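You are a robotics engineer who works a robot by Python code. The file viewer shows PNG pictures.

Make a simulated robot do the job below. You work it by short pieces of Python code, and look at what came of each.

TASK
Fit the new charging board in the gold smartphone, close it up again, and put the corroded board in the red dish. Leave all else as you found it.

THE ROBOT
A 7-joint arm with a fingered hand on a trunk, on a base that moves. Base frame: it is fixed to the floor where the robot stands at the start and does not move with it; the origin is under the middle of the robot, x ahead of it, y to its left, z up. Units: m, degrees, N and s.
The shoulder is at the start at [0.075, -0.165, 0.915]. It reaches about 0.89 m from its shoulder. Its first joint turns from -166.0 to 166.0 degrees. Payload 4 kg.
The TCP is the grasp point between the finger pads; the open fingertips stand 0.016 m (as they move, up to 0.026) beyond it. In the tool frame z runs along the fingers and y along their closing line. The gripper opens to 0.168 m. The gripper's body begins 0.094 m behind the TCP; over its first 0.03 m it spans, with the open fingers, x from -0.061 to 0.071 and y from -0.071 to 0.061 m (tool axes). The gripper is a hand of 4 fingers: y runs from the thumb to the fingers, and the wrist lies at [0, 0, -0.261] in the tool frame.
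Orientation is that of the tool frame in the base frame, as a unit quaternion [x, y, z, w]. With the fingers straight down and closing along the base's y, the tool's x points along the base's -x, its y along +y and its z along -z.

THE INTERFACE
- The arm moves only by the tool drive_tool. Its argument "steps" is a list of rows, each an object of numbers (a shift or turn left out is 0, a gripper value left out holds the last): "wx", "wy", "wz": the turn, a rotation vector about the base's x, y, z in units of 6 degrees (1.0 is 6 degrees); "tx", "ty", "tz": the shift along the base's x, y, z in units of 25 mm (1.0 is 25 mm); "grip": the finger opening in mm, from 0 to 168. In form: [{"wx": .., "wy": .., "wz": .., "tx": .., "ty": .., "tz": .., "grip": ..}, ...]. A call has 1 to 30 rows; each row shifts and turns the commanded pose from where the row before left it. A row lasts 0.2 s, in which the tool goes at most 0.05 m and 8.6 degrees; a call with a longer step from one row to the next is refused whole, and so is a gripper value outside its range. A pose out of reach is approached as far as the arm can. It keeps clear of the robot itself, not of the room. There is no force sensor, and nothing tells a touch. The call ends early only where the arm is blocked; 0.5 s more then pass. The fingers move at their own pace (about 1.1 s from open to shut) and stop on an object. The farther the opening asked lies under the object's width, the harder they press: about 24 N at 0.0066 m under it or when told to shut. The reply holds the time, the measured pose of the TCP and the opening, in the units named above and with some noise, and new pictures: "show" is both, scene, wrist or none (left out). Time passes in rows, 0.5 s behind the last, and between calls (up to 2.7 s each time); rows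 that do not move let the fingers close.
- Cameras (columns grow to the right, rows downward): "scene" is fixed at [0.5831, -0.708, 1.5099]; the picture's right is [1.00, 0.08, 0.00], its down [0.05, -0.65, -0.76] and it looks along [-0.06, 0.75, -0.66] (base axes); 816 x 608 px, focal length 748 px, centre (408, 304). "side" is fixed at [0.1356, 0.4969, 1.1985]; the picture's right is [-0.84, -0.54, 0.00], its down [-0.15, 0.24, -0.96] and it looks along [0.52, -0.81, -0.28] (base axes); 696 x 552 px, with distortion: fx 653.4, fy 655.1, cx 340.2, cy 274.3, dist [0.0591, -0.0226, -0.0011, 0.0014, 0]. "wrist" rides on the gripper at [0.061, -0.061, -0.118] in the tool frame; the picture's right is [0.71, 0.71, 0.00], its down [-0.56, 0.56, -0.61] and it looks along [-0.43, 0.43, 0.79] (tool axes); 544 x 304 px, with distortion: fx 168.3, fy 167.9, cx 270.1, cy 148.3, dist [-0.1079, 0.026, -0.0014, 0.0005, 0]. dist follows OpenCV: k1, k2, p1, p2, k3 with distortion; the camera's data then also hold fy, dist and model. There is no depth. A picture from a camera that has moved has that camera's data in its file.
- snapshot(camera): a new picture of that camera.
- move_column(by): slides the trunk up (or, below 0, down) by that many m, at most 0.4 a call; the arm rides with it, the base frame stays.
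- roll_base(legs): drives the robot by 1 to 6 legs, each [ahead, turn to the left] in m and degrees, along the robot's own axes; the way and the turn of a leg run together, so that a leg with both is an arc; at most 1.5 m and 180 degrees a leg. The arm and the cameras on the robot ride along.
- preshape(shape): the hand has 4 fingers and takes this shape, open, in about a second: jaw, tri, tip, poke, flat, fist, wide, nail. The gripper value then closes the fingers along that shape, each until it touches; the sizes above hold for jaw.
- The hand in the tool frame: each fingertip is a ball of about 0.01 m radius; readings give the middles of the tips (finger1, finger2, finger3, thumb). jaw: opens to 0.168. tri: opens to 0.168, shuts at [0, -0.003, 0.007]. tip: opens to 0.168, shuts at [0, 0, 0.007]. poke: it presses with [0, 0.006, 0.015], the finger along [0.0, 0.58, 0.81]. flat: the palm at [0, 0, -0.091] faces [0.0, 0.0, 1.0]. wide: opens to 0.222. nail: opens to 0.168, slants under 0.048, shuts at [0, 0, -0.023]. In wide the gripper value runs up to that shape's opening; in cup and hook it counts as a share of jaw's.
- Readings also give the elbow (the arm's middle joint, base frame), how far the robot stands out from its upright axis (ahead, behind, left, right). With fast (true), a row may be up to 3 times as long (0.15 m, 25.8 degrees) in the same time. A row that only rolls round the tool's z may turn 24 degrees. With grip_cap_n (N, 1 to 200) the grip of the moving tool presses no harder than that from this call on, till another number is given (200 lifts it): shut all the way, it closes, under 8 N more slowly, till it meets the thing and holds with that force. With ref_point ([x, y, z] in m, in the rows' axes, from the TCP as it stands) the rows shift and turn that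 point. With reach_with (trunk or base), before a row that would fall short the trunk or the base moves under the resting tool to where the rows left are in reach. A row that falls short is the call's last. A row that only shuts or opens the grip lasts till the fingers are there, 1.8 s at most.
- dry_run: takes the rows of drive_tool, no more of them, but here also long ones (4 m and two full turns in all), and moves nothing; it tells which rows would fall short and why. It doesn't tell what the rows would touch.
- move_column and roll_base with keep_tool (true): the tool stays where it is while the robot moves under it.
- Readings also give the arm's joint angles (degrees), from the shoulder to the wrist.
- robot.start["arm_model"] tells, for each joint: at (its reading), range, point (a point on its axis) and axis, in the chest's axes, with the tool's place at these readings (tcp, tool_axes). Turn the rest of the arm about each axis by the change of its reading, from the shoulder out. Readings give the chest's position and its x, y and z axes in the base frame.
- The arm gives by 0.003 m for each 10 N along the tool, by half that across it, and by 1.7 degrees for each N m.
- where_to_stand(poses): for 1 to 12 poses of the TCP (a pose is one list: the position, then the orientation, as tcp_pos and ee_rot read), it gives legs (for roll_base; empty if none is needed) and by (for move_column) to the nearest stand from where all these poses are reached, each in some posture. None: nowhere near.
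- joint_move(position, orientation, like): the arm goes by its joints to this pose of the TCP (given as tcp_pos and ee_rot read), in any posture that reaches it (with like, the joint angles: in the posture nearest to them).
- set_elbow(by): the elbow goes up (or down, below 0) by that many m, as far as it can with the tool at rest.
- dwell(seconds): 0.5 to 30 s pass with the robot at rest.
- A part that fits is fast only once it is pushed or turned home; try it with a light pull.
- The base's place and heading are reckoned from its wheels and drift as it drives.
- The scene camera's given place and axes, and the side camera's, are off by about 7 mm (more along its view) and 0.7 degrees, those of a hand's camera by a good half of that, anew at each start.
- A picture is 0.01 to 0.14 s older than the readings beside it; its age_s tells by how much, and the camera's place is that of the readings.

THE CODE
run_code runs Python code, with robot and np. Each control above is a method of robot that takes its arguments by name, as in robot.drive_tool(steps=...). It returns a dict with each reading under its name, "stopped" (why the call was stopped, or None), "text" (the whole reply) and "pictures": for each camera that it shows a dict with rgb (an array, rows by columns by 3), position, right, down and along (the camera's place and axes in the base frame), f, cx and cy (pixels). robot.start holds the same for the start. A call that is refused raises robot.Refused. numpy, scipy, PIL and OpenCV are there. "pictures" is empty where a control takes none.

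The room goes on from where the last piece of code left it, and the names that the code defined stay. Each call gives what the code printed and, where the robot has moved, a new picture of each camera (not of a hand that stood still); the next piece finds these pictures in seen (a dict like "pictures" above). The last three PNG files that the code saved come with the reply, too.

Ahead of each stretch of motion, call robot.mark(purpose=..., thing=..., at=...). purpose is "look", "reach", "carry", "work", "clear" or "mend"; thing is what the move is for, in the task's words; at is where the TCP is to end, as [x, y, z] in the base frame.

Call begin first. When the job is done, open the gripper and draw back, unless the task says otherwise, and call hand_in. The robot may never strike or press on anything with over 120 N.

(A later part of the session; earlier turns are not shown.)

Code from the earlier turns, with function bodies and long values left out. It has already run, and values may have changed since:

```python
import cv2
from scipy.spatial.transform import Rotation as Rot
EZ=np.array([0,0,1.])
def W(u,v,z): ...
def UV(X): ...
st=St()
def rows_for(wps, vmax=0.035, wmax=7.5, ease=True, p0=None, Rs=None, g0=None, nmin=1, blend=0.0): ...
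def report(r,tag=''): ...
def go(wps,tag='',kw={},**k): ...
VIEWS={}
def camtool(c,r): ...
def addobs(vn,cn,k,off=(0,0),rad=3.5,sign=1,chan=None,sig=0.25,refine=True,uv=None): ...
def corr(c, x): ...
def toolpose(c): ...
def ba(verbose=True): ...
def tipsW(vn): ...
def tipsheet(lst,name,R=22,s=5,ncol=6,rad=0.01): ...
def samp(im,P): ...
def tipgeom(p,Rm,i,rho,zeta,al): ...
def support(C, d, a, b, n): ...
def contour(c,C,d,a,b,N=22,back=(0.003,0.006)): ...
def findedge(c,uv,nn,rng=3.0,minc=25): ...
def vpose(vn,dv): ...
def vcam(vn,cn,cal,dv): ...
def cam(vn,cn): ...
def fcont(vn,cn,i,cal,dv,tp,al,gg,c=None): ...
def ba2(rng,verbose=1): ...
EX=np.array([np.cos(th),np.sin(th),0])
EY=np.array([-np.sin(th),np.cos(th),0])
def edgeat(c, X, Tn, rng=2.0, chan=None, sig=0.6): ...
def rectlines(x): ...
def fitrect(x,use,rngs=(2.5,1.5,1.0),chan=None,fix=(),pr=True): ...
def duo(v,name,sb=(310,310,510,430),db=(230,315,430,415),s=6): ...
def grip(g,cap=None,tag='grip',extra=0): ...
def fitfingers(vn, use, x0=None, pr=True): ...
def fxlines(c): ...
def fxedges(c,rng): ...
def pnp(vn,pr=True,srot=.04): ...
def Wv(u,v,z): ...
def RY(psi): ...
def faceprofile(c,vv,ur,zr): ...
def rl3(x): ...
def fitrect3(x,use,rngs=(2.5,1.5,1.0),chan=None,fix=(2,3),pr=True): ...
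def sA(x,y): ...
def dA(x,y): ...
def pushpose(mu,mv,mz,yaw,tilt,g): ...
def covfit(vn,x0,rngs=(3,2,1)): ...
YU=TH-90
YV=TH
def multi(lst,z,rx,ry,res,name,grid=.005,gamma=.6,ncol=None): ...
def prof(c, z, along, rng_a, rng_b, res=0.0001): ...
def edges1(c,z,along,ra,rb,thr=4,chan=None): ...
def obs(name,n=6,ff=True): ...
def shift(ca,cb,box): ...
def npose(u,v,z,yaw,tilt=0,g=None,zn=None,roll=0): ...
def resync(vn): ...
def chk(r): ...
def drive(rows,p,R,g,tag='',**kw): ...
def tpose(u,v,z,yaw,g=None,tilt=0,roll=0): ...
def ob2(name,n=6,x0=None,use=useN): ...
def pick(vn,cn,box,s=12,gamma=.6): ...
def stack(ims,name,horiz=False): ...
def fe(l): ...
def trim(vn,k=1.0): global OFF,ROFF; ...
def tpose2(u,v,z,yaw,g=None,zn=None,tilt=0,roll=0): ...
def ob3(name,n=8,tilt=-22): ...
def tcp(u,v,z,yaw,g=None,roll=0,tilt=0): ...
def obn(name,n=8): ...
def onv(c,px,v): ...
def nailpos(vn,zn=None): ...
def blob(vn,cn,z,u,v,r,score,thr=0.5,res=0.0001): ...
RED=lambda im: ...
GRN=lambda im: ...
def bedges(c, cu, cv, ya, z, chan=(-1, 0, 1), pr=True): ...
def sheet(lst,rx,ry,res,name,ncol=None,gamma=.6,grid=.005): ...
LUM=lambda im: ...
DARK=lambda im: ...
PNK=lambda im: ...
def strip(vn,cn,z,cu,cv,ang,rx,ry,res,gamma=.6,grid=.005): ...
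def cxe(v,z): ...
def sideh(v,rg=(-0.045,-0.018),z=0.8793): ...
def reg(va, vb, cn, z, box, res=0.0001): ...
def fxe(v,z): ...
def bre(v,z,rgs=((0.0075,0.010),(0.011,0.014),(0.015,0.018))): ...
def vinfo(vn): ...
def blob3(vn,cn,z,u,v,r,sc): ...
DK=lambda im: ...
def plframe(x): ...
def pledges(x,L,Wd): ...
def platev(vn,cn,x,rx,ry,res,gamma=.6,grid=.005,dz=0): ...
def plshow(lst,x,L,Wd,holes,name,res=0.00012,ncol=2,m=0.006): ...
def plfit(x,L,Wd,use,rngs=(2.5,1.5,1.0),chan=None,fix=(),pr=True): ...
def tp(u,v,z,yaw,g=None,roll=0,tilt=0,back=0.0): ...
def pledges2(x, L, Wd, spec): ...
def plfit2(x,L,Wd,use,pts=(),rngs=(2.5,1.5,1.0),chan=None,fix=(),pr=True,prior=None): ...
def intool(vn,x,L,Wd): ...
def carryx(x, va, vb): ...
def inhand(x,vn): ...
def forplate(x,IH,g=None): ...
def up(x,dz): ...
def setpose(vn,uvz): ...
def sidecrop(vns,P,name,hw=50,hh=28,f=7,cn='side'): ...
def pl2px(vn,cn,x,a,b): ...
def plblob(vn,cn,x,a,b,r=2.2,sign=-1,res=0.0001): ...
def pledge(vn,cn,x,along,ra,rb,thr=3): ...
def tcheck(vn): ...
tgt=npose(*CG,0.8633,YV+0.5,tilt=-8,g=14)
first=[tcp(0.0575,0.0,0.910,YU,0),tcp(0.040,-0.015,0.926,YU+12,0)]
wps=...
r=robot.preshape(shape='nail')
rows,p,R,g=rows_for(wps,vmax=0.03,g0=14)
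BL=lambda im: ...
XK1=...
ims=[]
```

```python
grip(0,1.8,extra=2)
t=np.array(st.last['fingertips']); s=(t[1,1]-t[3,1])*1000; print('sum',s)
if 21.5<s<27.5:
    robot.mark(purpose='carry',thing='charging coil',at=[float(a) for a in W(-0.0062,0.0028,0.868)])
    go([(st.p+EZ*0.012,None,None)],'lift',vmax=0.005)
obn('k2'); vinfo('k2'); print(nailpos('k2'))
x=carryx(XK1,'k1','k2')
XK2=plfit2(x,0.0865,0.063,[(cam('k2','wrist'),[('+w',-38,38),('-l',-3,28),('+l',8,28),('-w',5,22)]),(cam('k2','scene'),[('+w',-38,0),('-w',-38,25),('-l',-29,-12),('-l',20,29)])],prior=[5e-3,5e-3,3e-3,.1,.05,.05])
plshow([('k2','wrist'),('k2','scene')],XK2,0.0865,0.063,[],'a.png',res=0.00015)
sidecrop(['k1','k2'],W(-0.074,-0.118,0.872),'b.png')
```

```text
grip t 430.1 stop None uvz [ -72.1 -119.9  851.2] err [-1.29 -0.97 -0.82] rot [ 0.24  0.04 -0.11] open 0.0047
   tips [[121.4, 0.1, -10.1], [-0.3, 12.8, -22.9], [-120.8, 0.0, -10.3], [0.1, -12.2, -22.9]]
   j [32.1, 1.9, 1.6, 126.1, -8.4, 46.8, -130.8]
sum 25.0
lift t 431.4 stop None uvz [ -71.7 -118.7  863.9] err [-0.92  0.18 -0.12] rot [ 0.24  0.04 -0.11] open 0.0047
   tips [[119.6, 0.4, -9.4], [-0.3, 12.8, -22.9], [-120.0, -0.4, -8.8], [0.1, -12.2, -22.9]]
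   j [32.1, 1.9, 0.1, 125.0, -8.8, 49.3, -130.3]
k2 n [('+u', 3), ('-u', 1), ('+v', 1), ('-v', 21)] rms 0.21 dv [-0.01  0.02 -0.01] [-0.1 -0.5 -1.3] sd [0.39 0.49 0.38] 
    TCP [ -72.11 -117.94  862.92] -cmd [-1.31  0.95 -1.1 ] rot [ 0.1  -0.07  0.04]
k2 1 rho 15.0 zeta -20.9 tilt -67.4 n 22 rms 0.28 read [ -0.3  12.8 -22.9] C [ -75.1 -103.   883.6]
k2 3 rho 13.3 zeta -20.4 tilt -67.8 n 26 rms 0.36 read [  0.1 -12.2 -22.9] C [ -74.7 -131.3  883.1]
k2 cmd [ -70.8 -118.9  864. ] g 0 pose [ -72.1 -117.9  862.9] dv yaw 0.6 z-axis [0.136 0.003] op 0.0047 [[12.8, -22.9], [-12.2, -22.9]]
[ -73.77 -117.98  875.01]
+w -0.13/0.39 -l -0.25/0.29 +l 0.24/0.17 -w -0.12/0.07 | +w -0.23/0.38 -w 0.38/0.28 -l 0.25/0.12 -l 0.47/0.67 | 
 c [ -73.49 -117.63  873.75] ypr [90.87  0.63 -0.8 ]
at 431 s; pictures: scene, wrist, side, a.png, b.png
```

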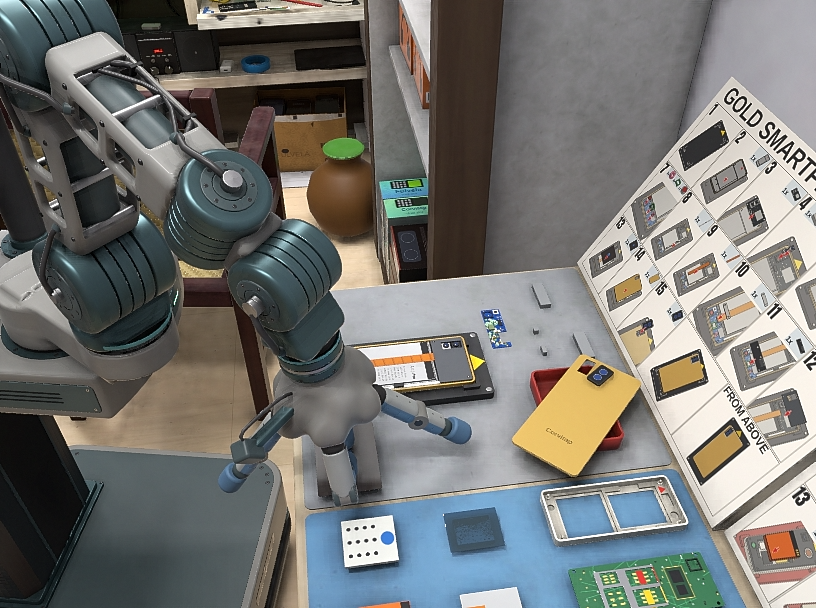

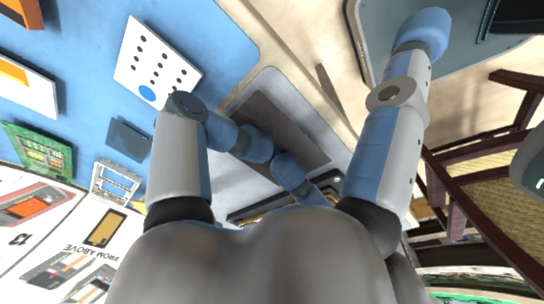

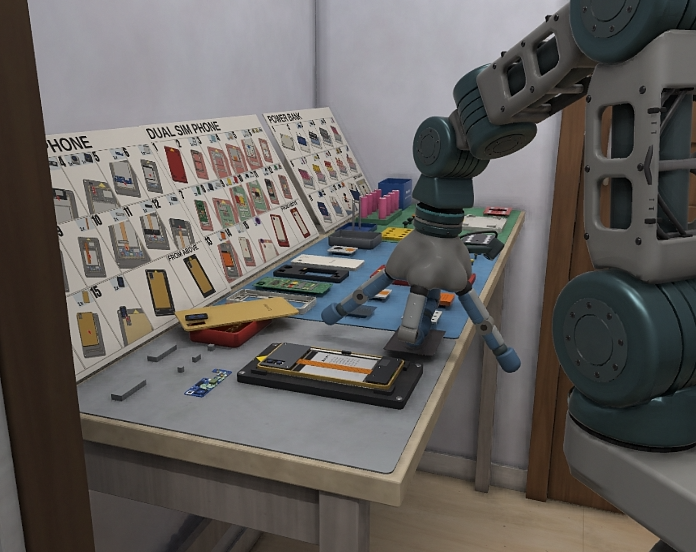

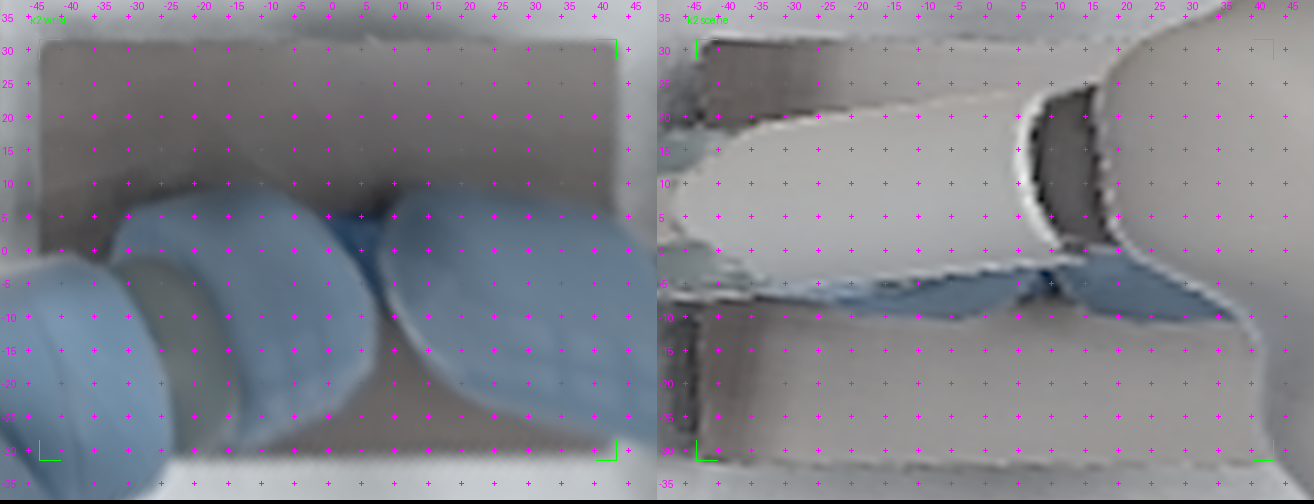

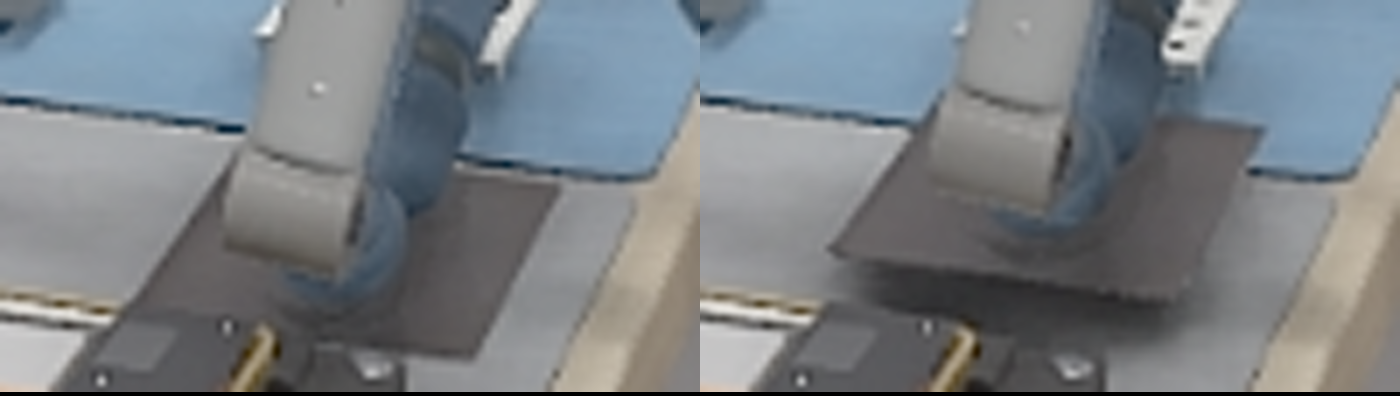

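```python
IHK=inhand(XK2,'k2'); print(np.round(IHK[0]*1000,2),np.round(IHK[1],3))
OFF=EX*0.0008+EY*0.0001+EZ*0.0010; ROFF=Rot.from_rotvec(np.radians([0.3,0.05,0.05]))
KS=(-0.0064,0.0031)
wps=[npose(-0.068,-0.108,0.899,YV-6,tilt=-7),npose(-0.040,-0.055,0.908,YV-45,tilt=-2.5),npose(-0.010,-0.003,0.901,YU+4),npose(*KS,0.8895,YU+0.1)]
rows=rows_for(wps,vmax=0.018,wmax=7)[0]; print(len(rows)); print(robot.dry_run(steps=rows)['text'][:200])
go(wps,'carry',vmax=0.018,wmax=7)
obn('k3'); vinfo('k3'); print(nailpos('k3'))
x=carryx(XK2,'k2','k3'); print(np.round(x[:3]*1000,2),np.degrees(x[3:]))
plshow([('k3','wrist'),('k3','scene'),('k3','side')],x,0.0865,0.063,[],'a.png',res=0.00015)
```

```text
[ -0.11   0.34 -10.92] [[ 0.003  0.992 -0.123]
 [ 1.    -0.004 -0.009]
 [-0.01  -0.122 -0.992]]
16
every row is in reach
fingertips at the last pose, as now bent (base frame): [[0.493, 0.018, 0.887], [0.532, -0.096, 0.901], [0.546, -0.216, 0.887], [0.508, -0.102, 0.901]]
carry t 435.0 stop None uvz [ -6.7   3.2 877.3] err [-1.07  0.04 -1.  ] rot [-0.14 -0.03  0.16] open 0.0047
   tips [[119.6, 0.4, -9.4], [-0.3, 12.8, -22.9], [-120.0, -0.4, -8.8], [0.1, -12.2, -22.9]]
   j [2.5, 14.9, 1.7, 119.4, -0.1, 58.8, -30.3]
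k3 n [('+u', 2), ('-u', 25), ('+v', 17), ('-v', 17)] rms 0.12 dv [0.01 0.   0.01] [-1.6 -2.  -0. ] sd [0.07 0.11 0.2 ] 
    TCP [ -7.05   4.22 877.49] -cmd [-1.45  1.02 -0.81] rot [-0.25  0.07  0.16]
k3 1 rho 14.8 zeta -21.1 tilt -87.6 n 16 rms 0.20 read [ -0.3  12.8 -22.9] C [  7.7   4.3 898.5]
k3 3 rho 13.4 zeta -20.2 tilt -68.9 n 54 rms 0.29 read [  0.1 -12.2 -22.9] C [-20.4   4.1 897.7]
k3 cmd [ -5.6   3.2 878.3] g 0 pose [ -7.    4.2 877.5] dv yaw -89.7 z-axis [-0.002  0.001] op 0.0047 [[12.8, -22.9], [-12.2, -22.9]]
[ -7.03   4.2  889.69]
[ -6.68   4.09 888.41] [0.4642 0.4632 7.1094]
at 435 s; pictures: scene, wrist, side, a.png
```

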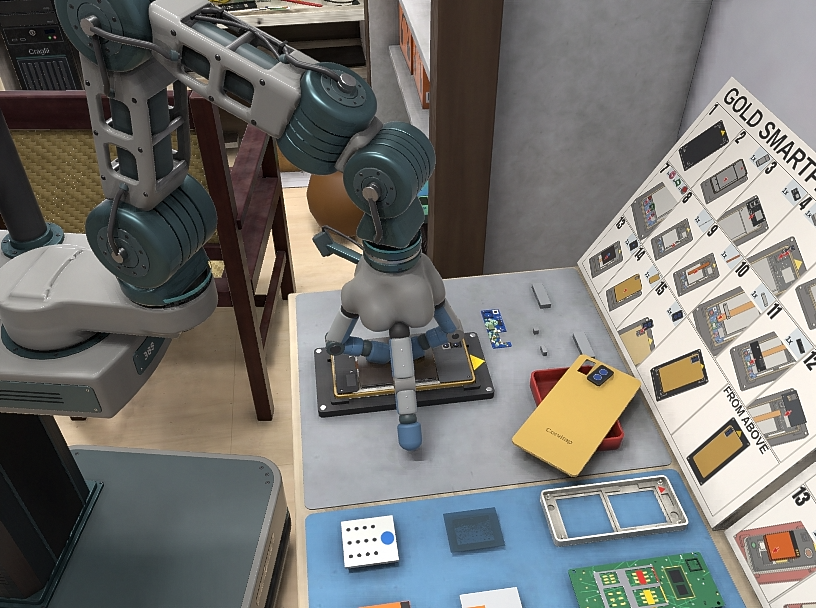

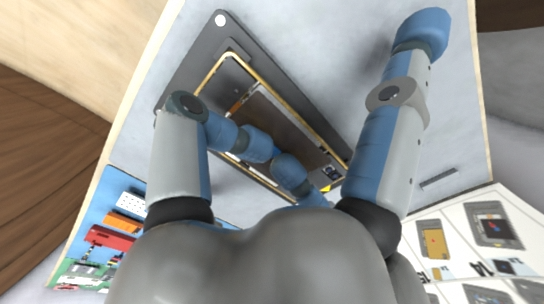

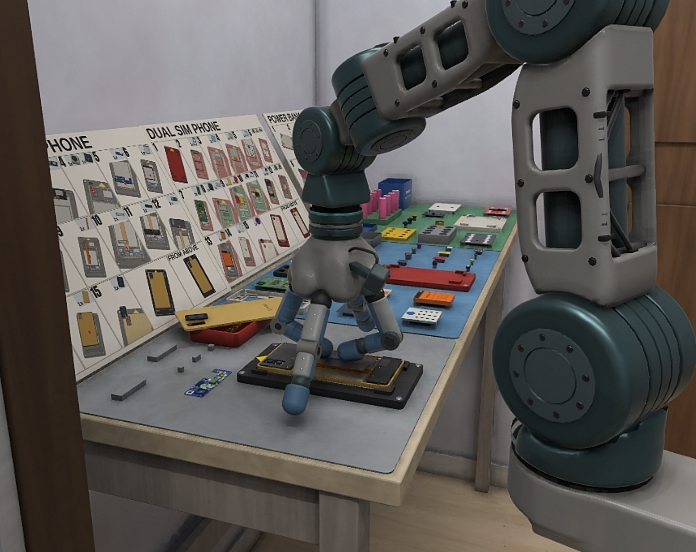

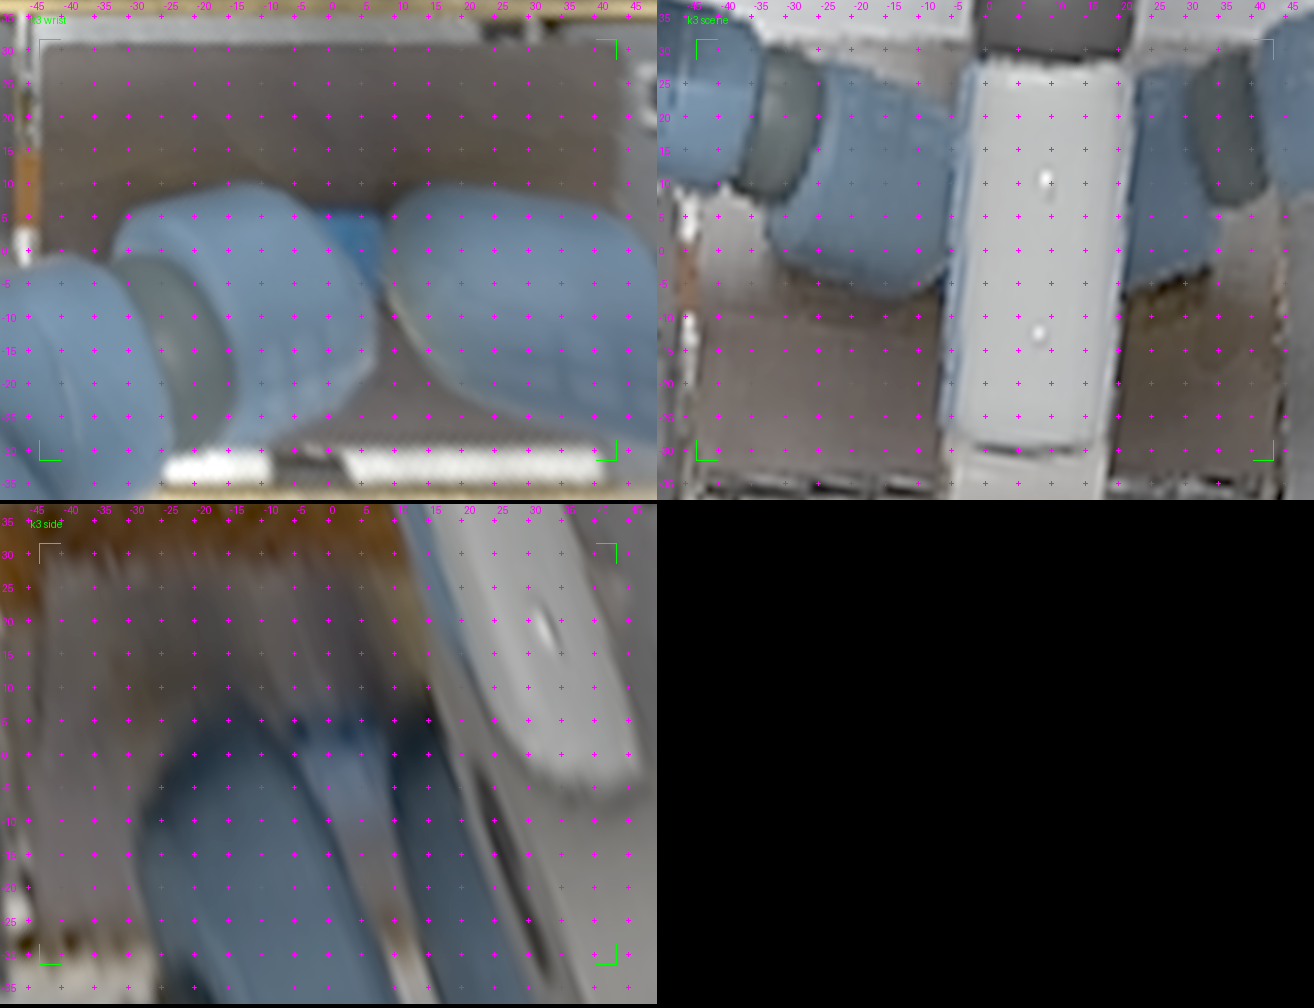

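```python
KL,KW=0.0865,0.063
KU=lambda vn:[(cam(vn,'wrist'),[('+w',-38,18),('-l',3,28),('+l',10,28),('-w',5,36),('-w',-22,-12)]),(cam(vn,'scene'),[('-l',-28,-12),('+l',-28,-2),('-w',-38,-12),('-w',22,38)])]
x[5]=np.radians(10)
XK3=plfit2(x,KL,KW,KU('k3'),prior=[5e-3,5e-3,2e-3,.1,.02,.1])
plshow([('k3','wrist'),('k3','scene'),('k3','side')],XK3,KL,KW,[],'a.png',res=0.00015)
Ls=pledges(XK3,KL,KW); print({k:np.round(UV(v[0][12])*1000,1).tolist() for k,v in Ls.items()})
KSEAT=np.array([-0.0062,0.0028,0.880,0,0,0])
XKo=plfit2(KSEAT,KL,KW,[(cam('tab3','wrist'),[('+w',-38,38),('-l',3,28),('+l',10,28),('-w',5,36)]),(cam('park1','scene'),[('-l',-28,28),('+l',-28,28),('-w',-38,-12),('-w',10,38)])],fix=(2,4,5),rngs=(1.5,1))
plshow([('tab3','wrist'),('park1','scene'),('nail2','wrist'),('park1','side')],XKo,KL,KW,[],'b.png',res=0.00015)
```

```text
+w 0.00/0.12 -l -0.11/0.40 +l 0.66/0.43 -w 0.02/0.30 -w 1.16/0.01 | -l -1.17/0.53 +l -0.22/0.51 -w 0.21/0.28 -w 0.15/0.54 | 
 c [ -5.36   2.83 884.7 ] ypr [1.2  3.93 7.89]
{'+l': [37.8, 3.7, 887.7], '-l': [-48.5, 1.9, 881.7], '+w': [-6.3, 34.0, 889.0], '-w': [-4.4, -28.4, 880.4]}
+w -0.09/0.16 -l -0.66/0.26 +l 0.56/0.30 -w 0.83/0.13 | -l -0.13/0.30 +l 0.66/0.25 -w 0.99/0.18 -w 0.96/0.38 | 
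 c [ -6.59   3.04 880.  ] ypr [0.45 0.   0.  ]
at 435 s; pictures: a.png, b.png
```

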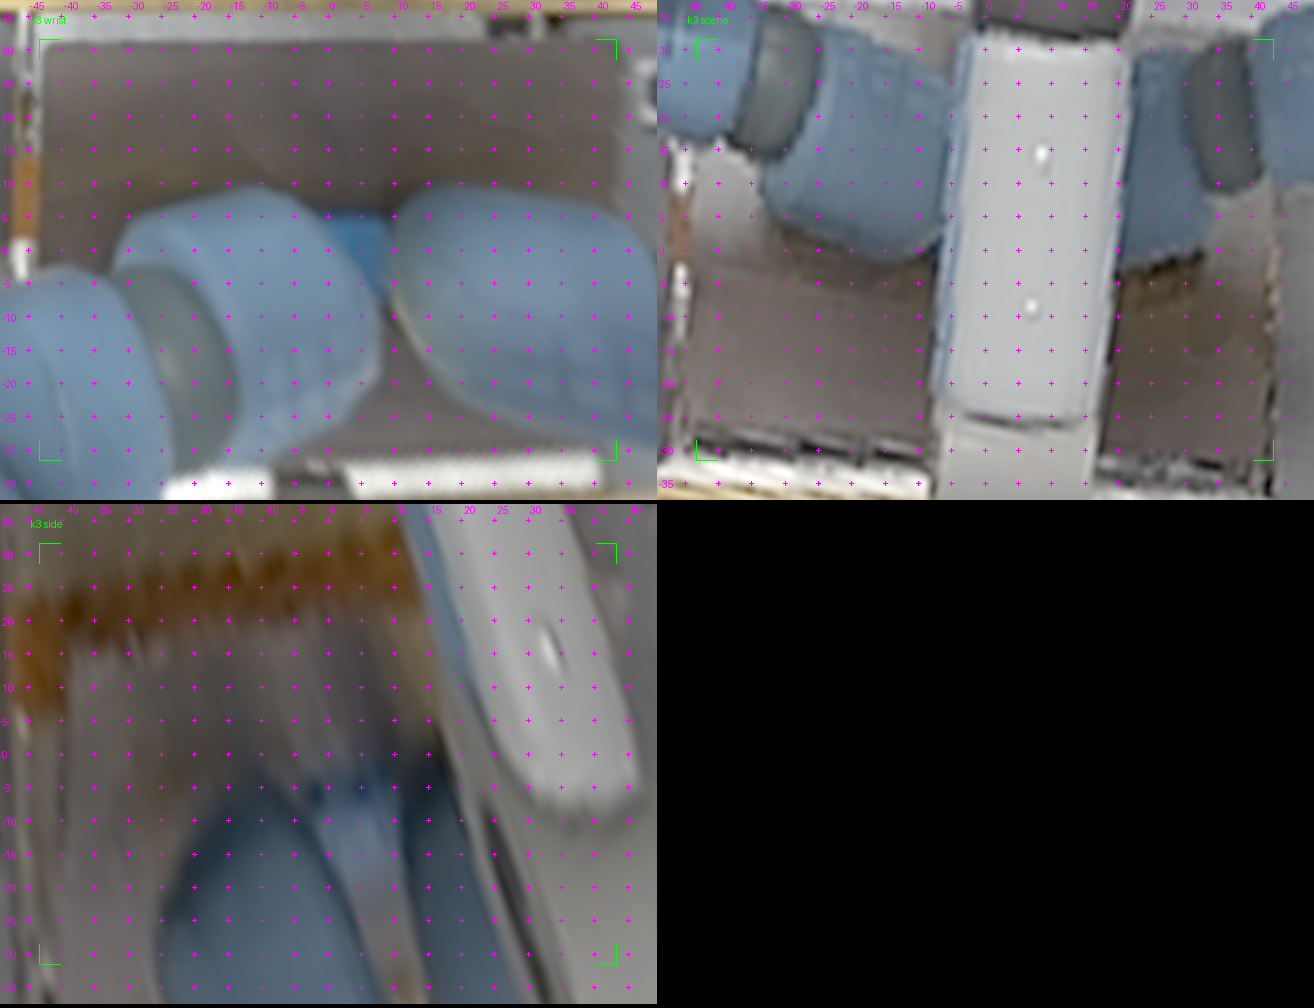

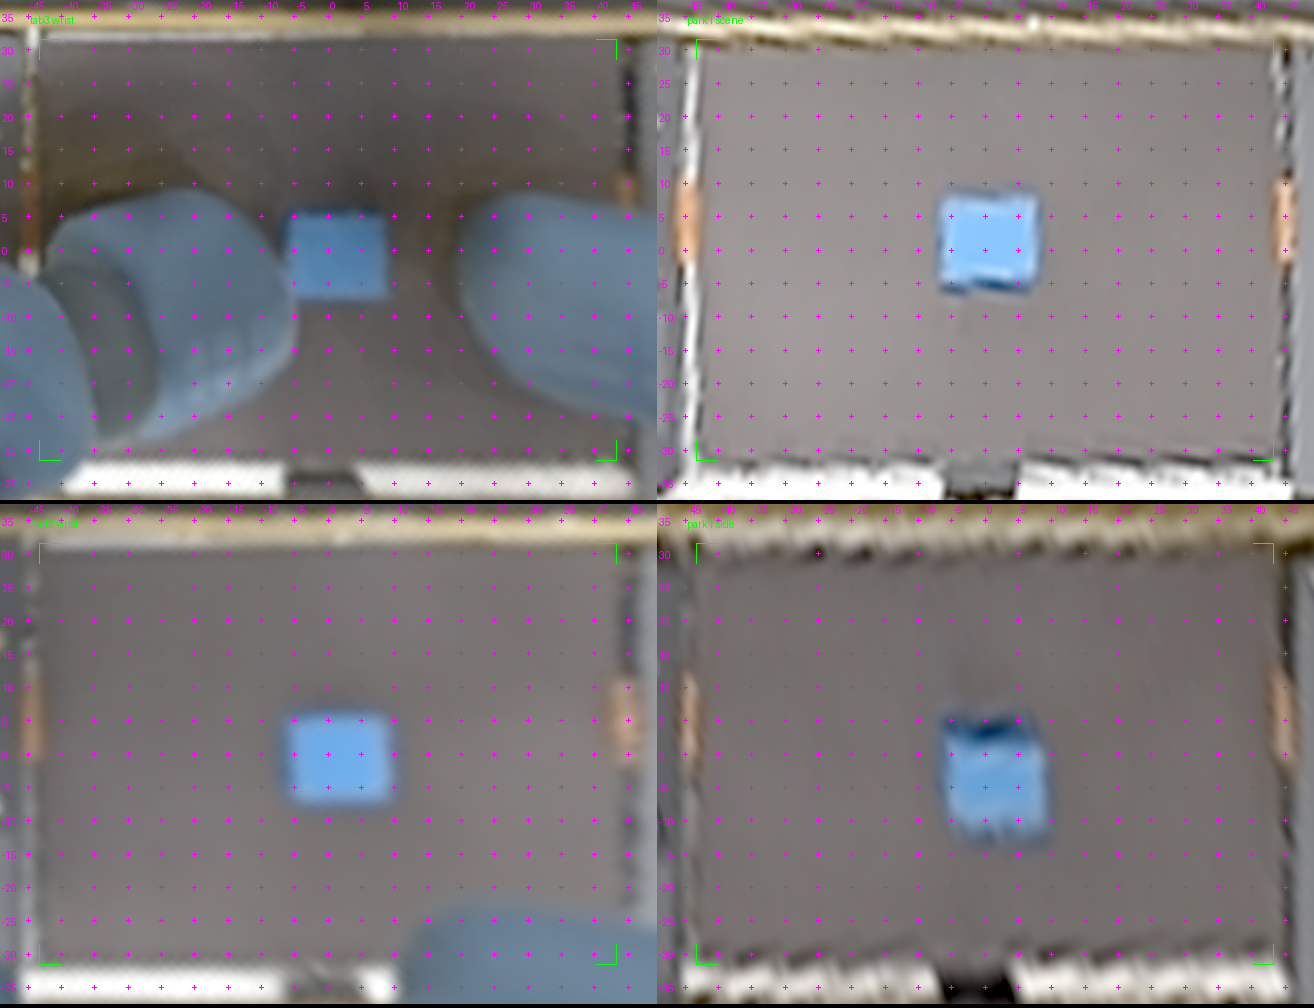

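```python
d=EX*0.0005-EY*0.0011
go([(st.p+d-EZ*0.003,None,None),(st.p+d-EZ*0.0096,None,None)],'down',vmax=0.002)
obn('k4'); vinfo('k4'); print(nailpos('k4'))
plshow([('tab3','wrist'),('k4','wrist'),('park1','scene'),('k4','scene'),('park1','side'),('k4','side')],XKo,KL,KW,[],'b.png',res=0.00015)
```

```text
down t 436.8 stop None uvz [ -5.9   2.5 868.9] err [-0.83  0.35  0.2 ] rot [-0.14 -0.03  0.25] open 0.0
   tips [[123.8, -0.1, -12.2], [0.4, 8.4, -22.6], [-123.9, 0.1, -13.0], [-0.3, -6.4, -23.7]]
   j [2.6, 14.8, 2.8, 120.1, -0.2, 57.1, -30.5]
k4 n [('+u', 3), ('-u', 25), ('+v', 14), ('-v', 15)] rms 0.14 dv [0.01 0.   0.02] [-1.1 -1.  -0.7] sd [0.06 0.12 0.18] 
    TCP [ -6.25   3.09 868.73] -cmd [-1.15  0.99  0.03] rot [-0.25 -0.07  0.17]
k4 1 rho 10.2 zeta -20.2 tilt -67.2 n 17 rms 0.17 read [  0.4   8.4 -22.6] C [  4.    3.1 889. ]
k4 3 rho 8.7 zeta -20.3 tilt -71.2 n 35 rms 0.38 read [ -0.3  -6.4 -23.7] C [-15.    3.  889.1]
k4 cmd [ -5.1   2.1 868.7] g 0 pose [ -6.2   3.1 868.7] dv yaw -89.7 z-axis [0.    0.001] op 0.0 [[8.4, -22.6], [-6.4, -23.7]]
[ -6.25   3.08 880.93]
at 437 s; pictures: scene, wrist, side, b.png
```

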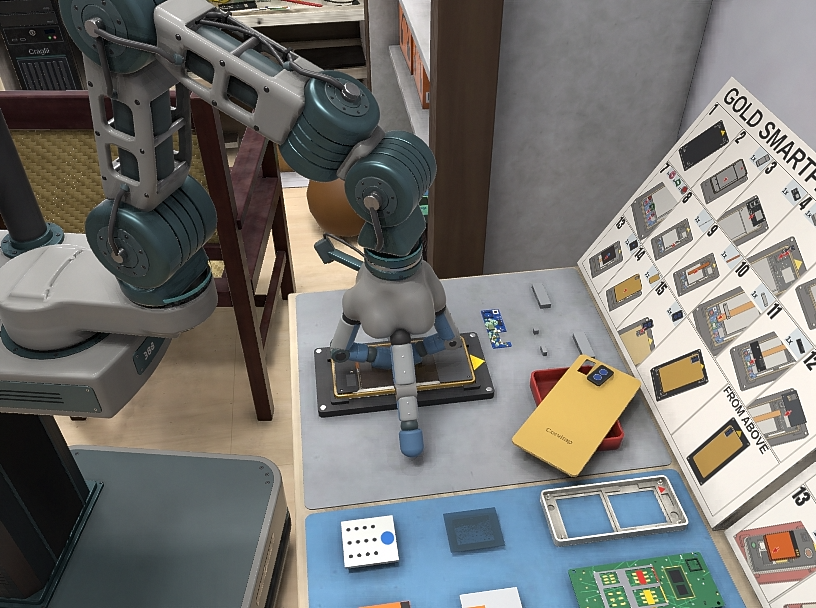

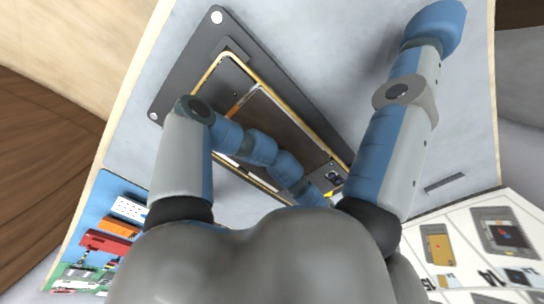

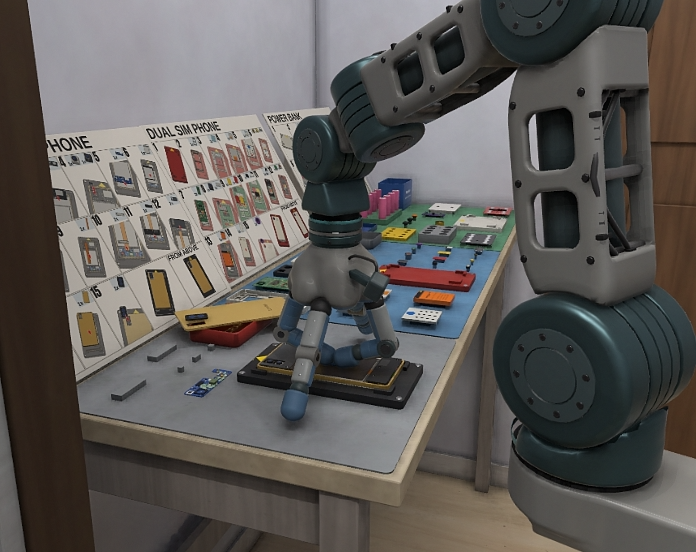

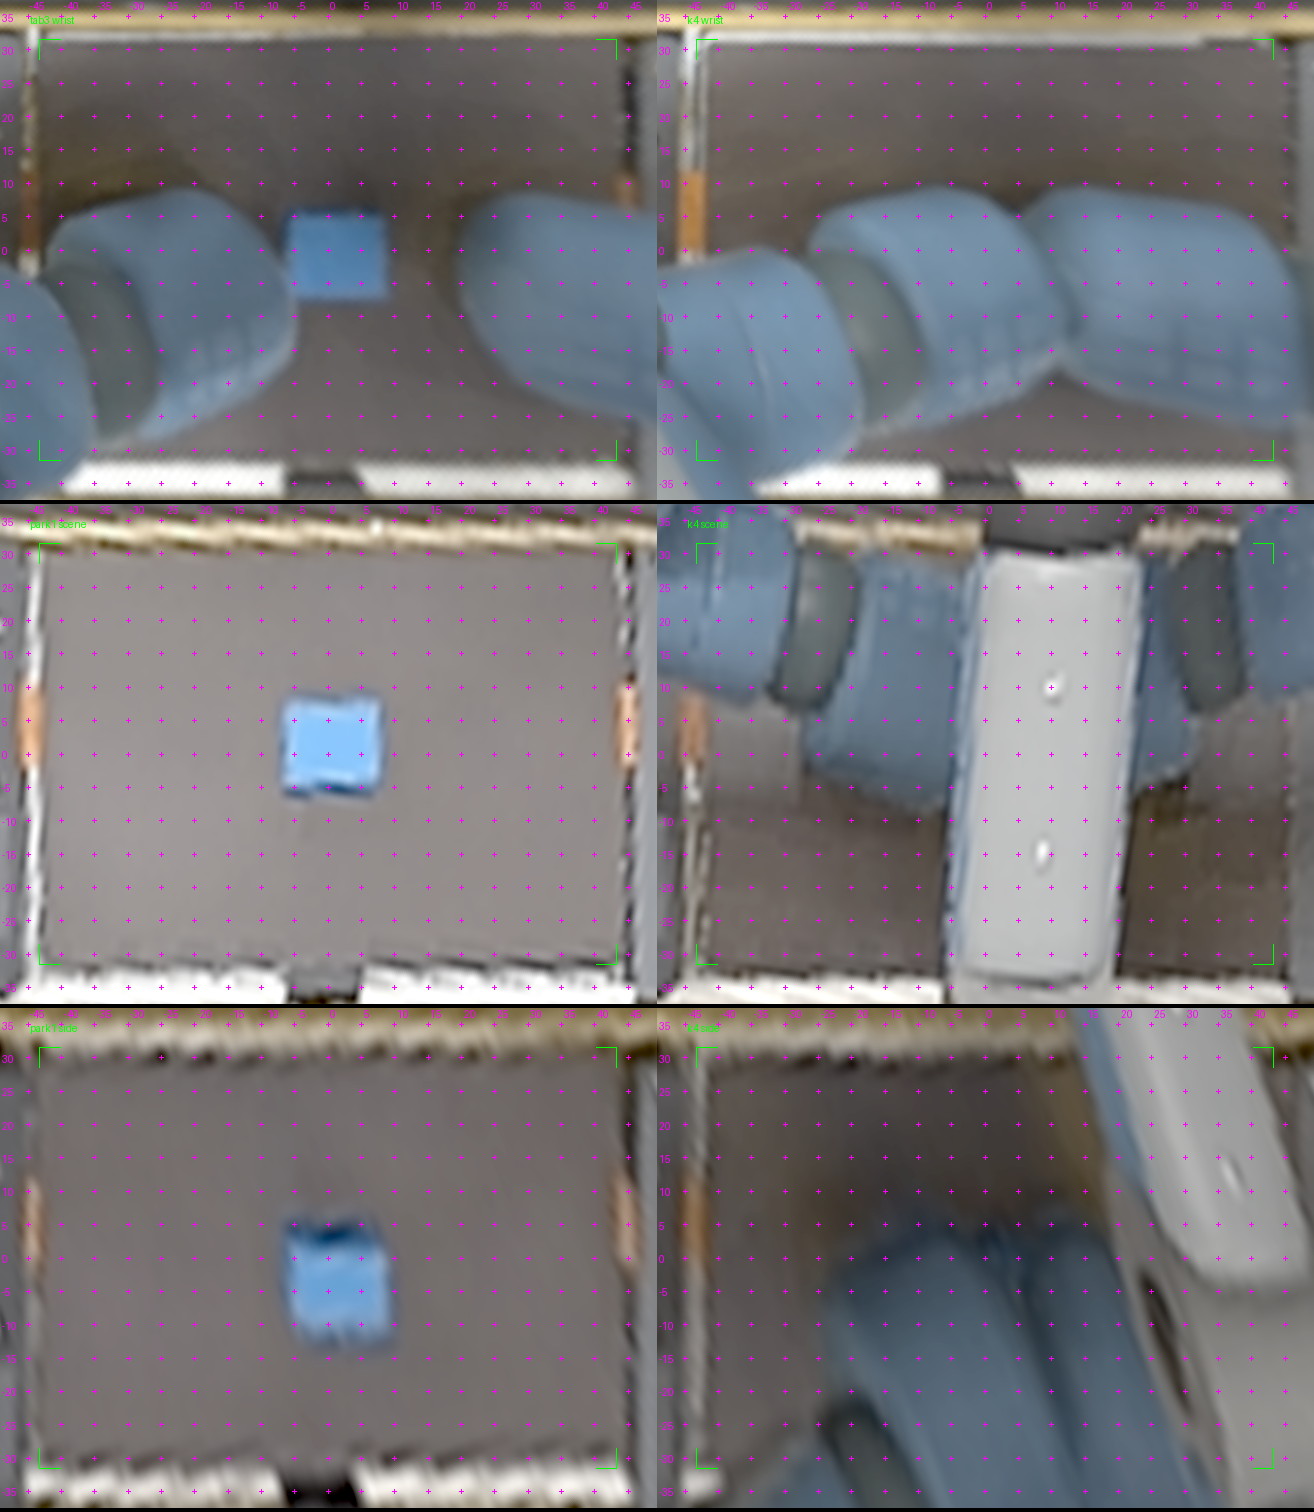

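```python
for vn in ['tab3','tab4','k4']:
    print(vn,'wrist -l',pledge(vn,'wrist',XKo,'w',(14,28),(-48,-38),6),'+l',pledge(vn,'wrist',XKo,'w',(14,28),(38,49),2))
    print('    +w',pledge(vn,'wrist',XKo,'l',(-40,-25),(27,36),6),pledge(vn,'wrist',XKo,'l',(10,28),(27,36),6))
    print('    -w',pledge(vn,'wrist',XKo,'l',(-22,-10),(-36,-27),6),pledge(vn,'wrist',XKo,'l',(10,36),(-36,-27),6))
for vn in ['park1','tab4','k4']:
    print(vn,'scene -l',pledge(vn,'scene',XKo,'w',(-28,-8),(-48,-38),6),'+l',pledge(vn,'scene',XKo,'w',(-28,-8),(38,49),3))
    print('    -w',pledge(vn,'scene',XKo,'l',(-40,-10),(-36,-27),6),pledge(vn,'scene',XKo,'l',(22,40),(-36,-27),6))
    print('  side -l',pledge(vn,'side',XKo,'w',(14,28),(-48,-38),4),pledge(vn,'side',XKo,'w',(-28,-8),(-48,-38),4))
```

```text
tab3 wrist -l [(-45.6, 17), (-44.3, -20)] +l [(44.3, -19), (46.5, 26)]
    +w [(31.5, 71), (32.7, -42), (33.8, 43), (35.5, -58)] [(32.3, 37), (35.2, -40)]
    -w [(-35.7, 50), (-32.1, -91)] [(-35.7, 23), (-32.6, -63)]
tab4 wrist -l [(-45.9, 15), (-44.6, -23)] +l [(44.2, -20), (46.5, 25)]
    +w [(31.4, 72), (32.6, -40), (33.7, 43), (35.4, -80)] [(32.1, 46), (35.5, -29)]
    -w [(-35.7, 43), (-32.2, -96)] [(-35.7, 26), (-32.6, -66)]
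k4 wrist -l [(-45.5, 34), (-43.9, -54), (-42.9, 26), (-41.9, -39)] +l [(45.1, -5), (47.1, 19)]
    +w [(31.3, 105), (32.8, -50), (33.9, 24), (35.4, -59)] [(30.8, 54), (32.6, -16), (35.6, -30)]
    -w [(-35.7, 39), (-32.4, -88), (-30.1, 7)] [(-35.7, 24), (-32.7, -67)]
park1 scene -l [(-47.7, -12), (-46.6, -8), (-45.0, 133), (-43.5, -138), (-42.1, 31)] +l [(42.9, 10), (44.4, -48), (45.8, 70), (47.3, -16), (48.6, 3)]
    -w [(-35.5, -14), (-32.9, -73), (-30.7, 17)] [(-35.3, -33), (-32.6, -86), (-30.6, 40), (-28.9, -8)]
  side -l [(-45.9, 5), (-43.2, 7)] [(-47.0, -12), (-45.4, 19), (-43.7, -12), (-42.2, 4)]
tab4 scene -l [(-47.7, -8), (-46.4, -23), (-45.0, 57), (-43.6, -47), (-42.2, 12)] +l [(43.4, 6), (44.6, -8), (46.0, 23), (47.4, -4)]
    -w [(-33.8, -108), (-31.5, 15)] [(-34.5, -59)]
  side -l [(-45.5, 6), (-43.8, -11)] [(-47.0, -10), (-45.3, 25), (-43.7, -22), (-42.0, 4), (-38.9, -6)]
k4 scene -l [(-47.7, -10), (-46.5, -16), (-45.1, 60), (-43.7, -47), (-42.6, 16), (-41.5, -20), (-40.2, 8)] +l [(44.0, -3), (45.6, 16)]
    -w [(-34.0, -110), (-31.7, 17)] [(-34.2, -83), (-31.8, 12)]
  side -l [(-45.5, 9), (-43.6, 23), (-42.1, -36), (-40.5, 5)] [(-47.1, -10), (-45.1, 19), (-44.3, 19), (-42.3, -32), (-40.6, 6)]
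at 437 s; pictures: none, as the robot has not moved
```

```python
robot.mark(purpose='mend',thing='charging coil',at=[float(a) for a in W(-0.0066,0.0031,0.868)])
grip(13,None,'open',extra=1)
obn('k5'); vinfo('k5'); print(nailpos('k5'))
def kedges(vn):
    print(vn,'wrist -l',pledge(vn,'wrist',XKo,'w',(14,28),(-48,-38),6),'+l',pledge(vn,'wrist',XKo,'w',(14,28),(38,49),2))
    print('    +w',pledge(vn,'wrist',XKo,'l',(-40,-25),(27,34),6),pledge(vn,'wrist',XKo,'l',(10,28),(27,34),6))
    print('  scene -l',pledge(vn,'scene',XKo,'w',(-28,-8),(-46,-38),6),'side -l',pledge(vn,'side',XKo,'w',(14,28),(-46,-38),4),pledge(vn,'side',XKo,'w',(-28,-8),(-46,-38),4))
    plshow([('tab3','wrist'),(vn,'wrist'),('park1','side'),(vn,'side')],XKo,KL,KW,[],'b.png',res=0.00015)
kedges('k5')
```

```text
open t 437.7 stop None uvz [ -5.3   3.  868.3] err [-0.19  0.93 -0.4 ] rot [-0.14 -0.03  0.25] open 0.0134
   tips [[124.7, -0.4, -13.2], [0.1, 16.8, -22.7], [-124.4, 0.1, -12.2], [0.4, -16.0, -24.2]]
   j [2.6, 14.8, 2.9, 120.2, -0.2, 57.0, -30.5]
k5 n [('+u', 3), ('-u', 25), ('+v', 16), ('-v', 15)] rms 0.13 dv [0.01 0.   0.01] [-1.5 -1.1 -0.7] sd [0.06 0.1  0.18] 
    TCP [ -6.39   3.01 867.68] -cmd [-1.29  0.91 -1.02] rot [-0.24 -0.09  0.3 ]
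k5 1 rho 19.0 zeta -20.9 tilt -72.6 n 25 rms 0.27 read [  0.1  16.8 -22.7] C [ 12.6   3.1 888.6]
k5 3 rho 17.5 zeta -21.1 tilt -66.2 n 41 rms 0.30 read [  0.4 -16.  -24.2] C [-24.    2.9 888.8]
k5 cmd [ -5.1   2.1 868.7] g 13 pose [ -6.4   3.  867.7] dv yaw -89.6 z-axis [0.001 0.001] op 0.0134 [[16.8, -22.7], [-16.0, -24.2]]
[ -6.41   3.   879.88]
k5 wrist -l [(-45.4, 43), (-44.0, -54), (-43.0, 32), (-42.0, -47)] +l [(45.0, -5), (46.9, 19)]
    +w [(31.2, 82), (32.6, -40), (33.6, 27)] [(30.8, 51), (32.4, -19)]
  scene -l [(-45.1, 51), (-43.8, -37), (-42.7, 24), (-41.5, -29), (-40.2, 9)] side -l [(-45.5, 5), (-43.6, 25), (-42.0, -39), (-40.4, 6)] [(-45.3, 19), (-42.3, -31), (-40.6, 6)]
at 438 s; pictures: scene, wrist, side, b.png
```

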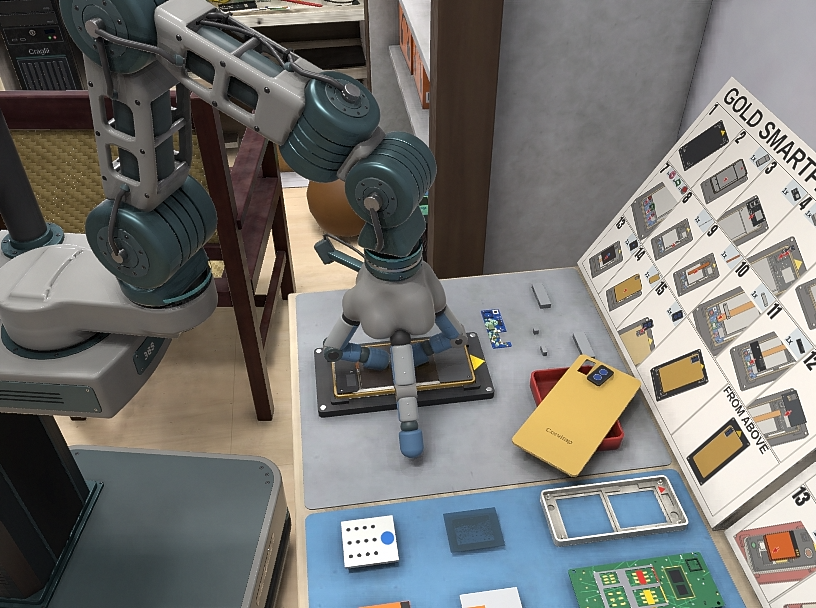

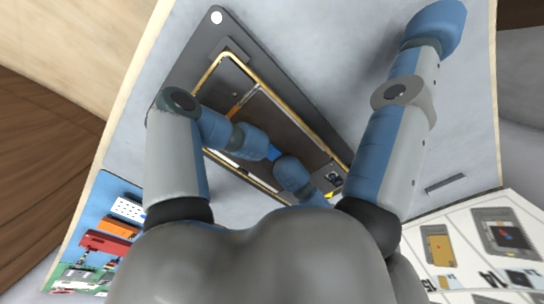

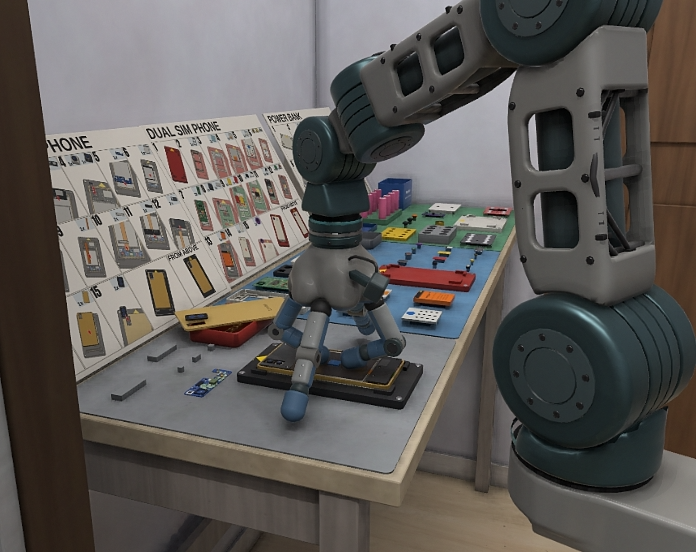

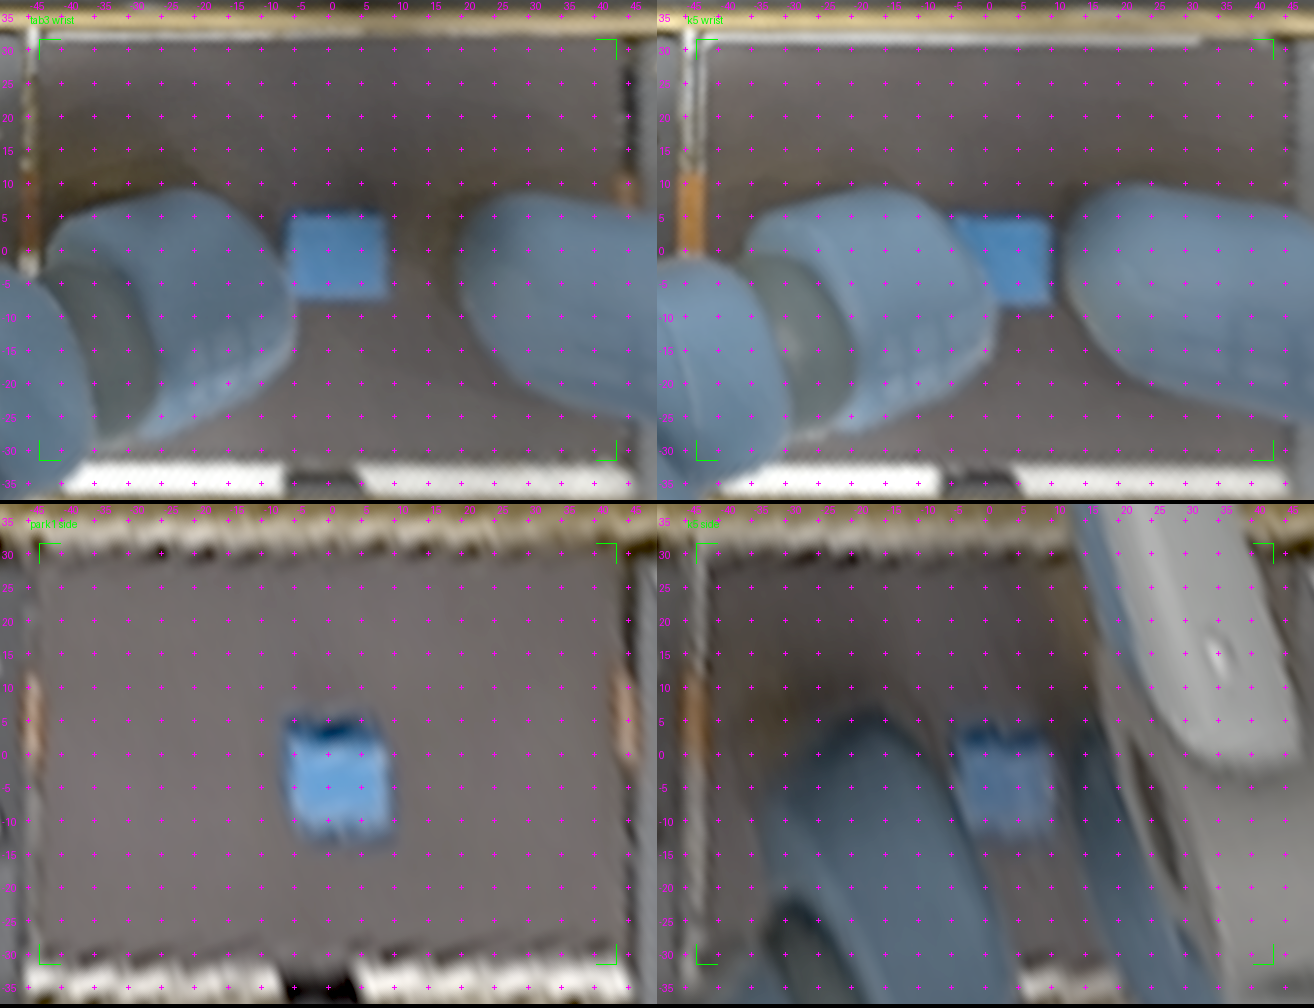

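```python
grip(0,1.8,extra=1)
t=np.array(st.last['fingertips']); s=(t[1,1]-t[3,1])*1000; print('sum',s)
if s>21.5: go([(st.p-EX*0.0007+EY*0.0008+EZ*0.0002,Rot.from_euler('z',0.2,degrees=True)*st.R,None)],'slide',nmin=2)
obn('k6'); vinfo('k6'); print(nailpos('k6')); kedges('k6')
```

```text
grip t 439.0 stop None uvz [ -5.3   3.  868.4] err [-0.19  0.93 -0.3 ] rot [-0.14 -0.03  0.25] open 0.0048
   tips [[118.2, 0.0, -7.8], [0.2, 13.0, -23.4], [-118.3, 1.1, -7.3], [0.6, -12.1, -23.4]]
   j [2.6, 14.8, 2.9, 120.2, -0.2, 57.0, -30.5]
sum 25.099999999999998
slide t 439.7 stop None uvz [ -7.3   2.4 870. ] err [-1.49 -0.55  1.1 ] rot [-0.12 -0.19  0.12] open 0.0049
   tips [[117.3, -0.2, -7.3], [0.2, 13.0, -23.4], [-117.0, 0.3, -6.9], [0.6, -12.1, -23.4]]
   j [2.7, 14.9, 2.6, 120.3, -0.2, 57.1, -30.6]
k6 n [('+u', 2), ('-u', 25), ('+v', 15), ('-v', 14)] rms 0.11 dv [ 0. -0.  0.] [-0.5 -1.4 -0.8] sd [0.06 0.11 0.19] 
    TCP [ -7.14   3.27 869.05] -cmd [-1.34  0.37  0.15] rot [-0.26  0.01  0.1 ]
k6 1 rho 15.0 zeta -20.5 tilt -68.6 n 19 rms 0.20 read [  0.2  13.  -23.4] C [  7.9   3.4 889.5]
k6 3 rho 13.3 zeta -20.6 tilt -66.5 n 45 rms 0.37 read [  0.6 -12.1 -23.4] C [-20.4   3.1 889.6]
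k6 cmd [ -5.8   2.9 868.9] g 0 pose [ -7.1   3.3 869. ] dv yaw -89.5 z-axis [-0.001  0.001] op 0.0049 [[13.0, -23.4], [-12.1, -23.4]]
[ -7.13   3.25 881.25]
k6 wrist -l [(-45.7, 29), (-43.7, -37)] +l [(44.5, -17), (46.7, 28)]
    +w [(30.6, 73), (32.6, -42), (33.6, 26)] [(30.9, 36), (32.3, -14), (33.5, 9)]
  scene -l [(-45.0, 32), (-43.6, -17)] side -l [(-44.5, 6), (-43.0, -9)] [(-45.2, 22), (-43.1, -15)]
at 440 s; pictures: scene, wrist, side, b.png
```

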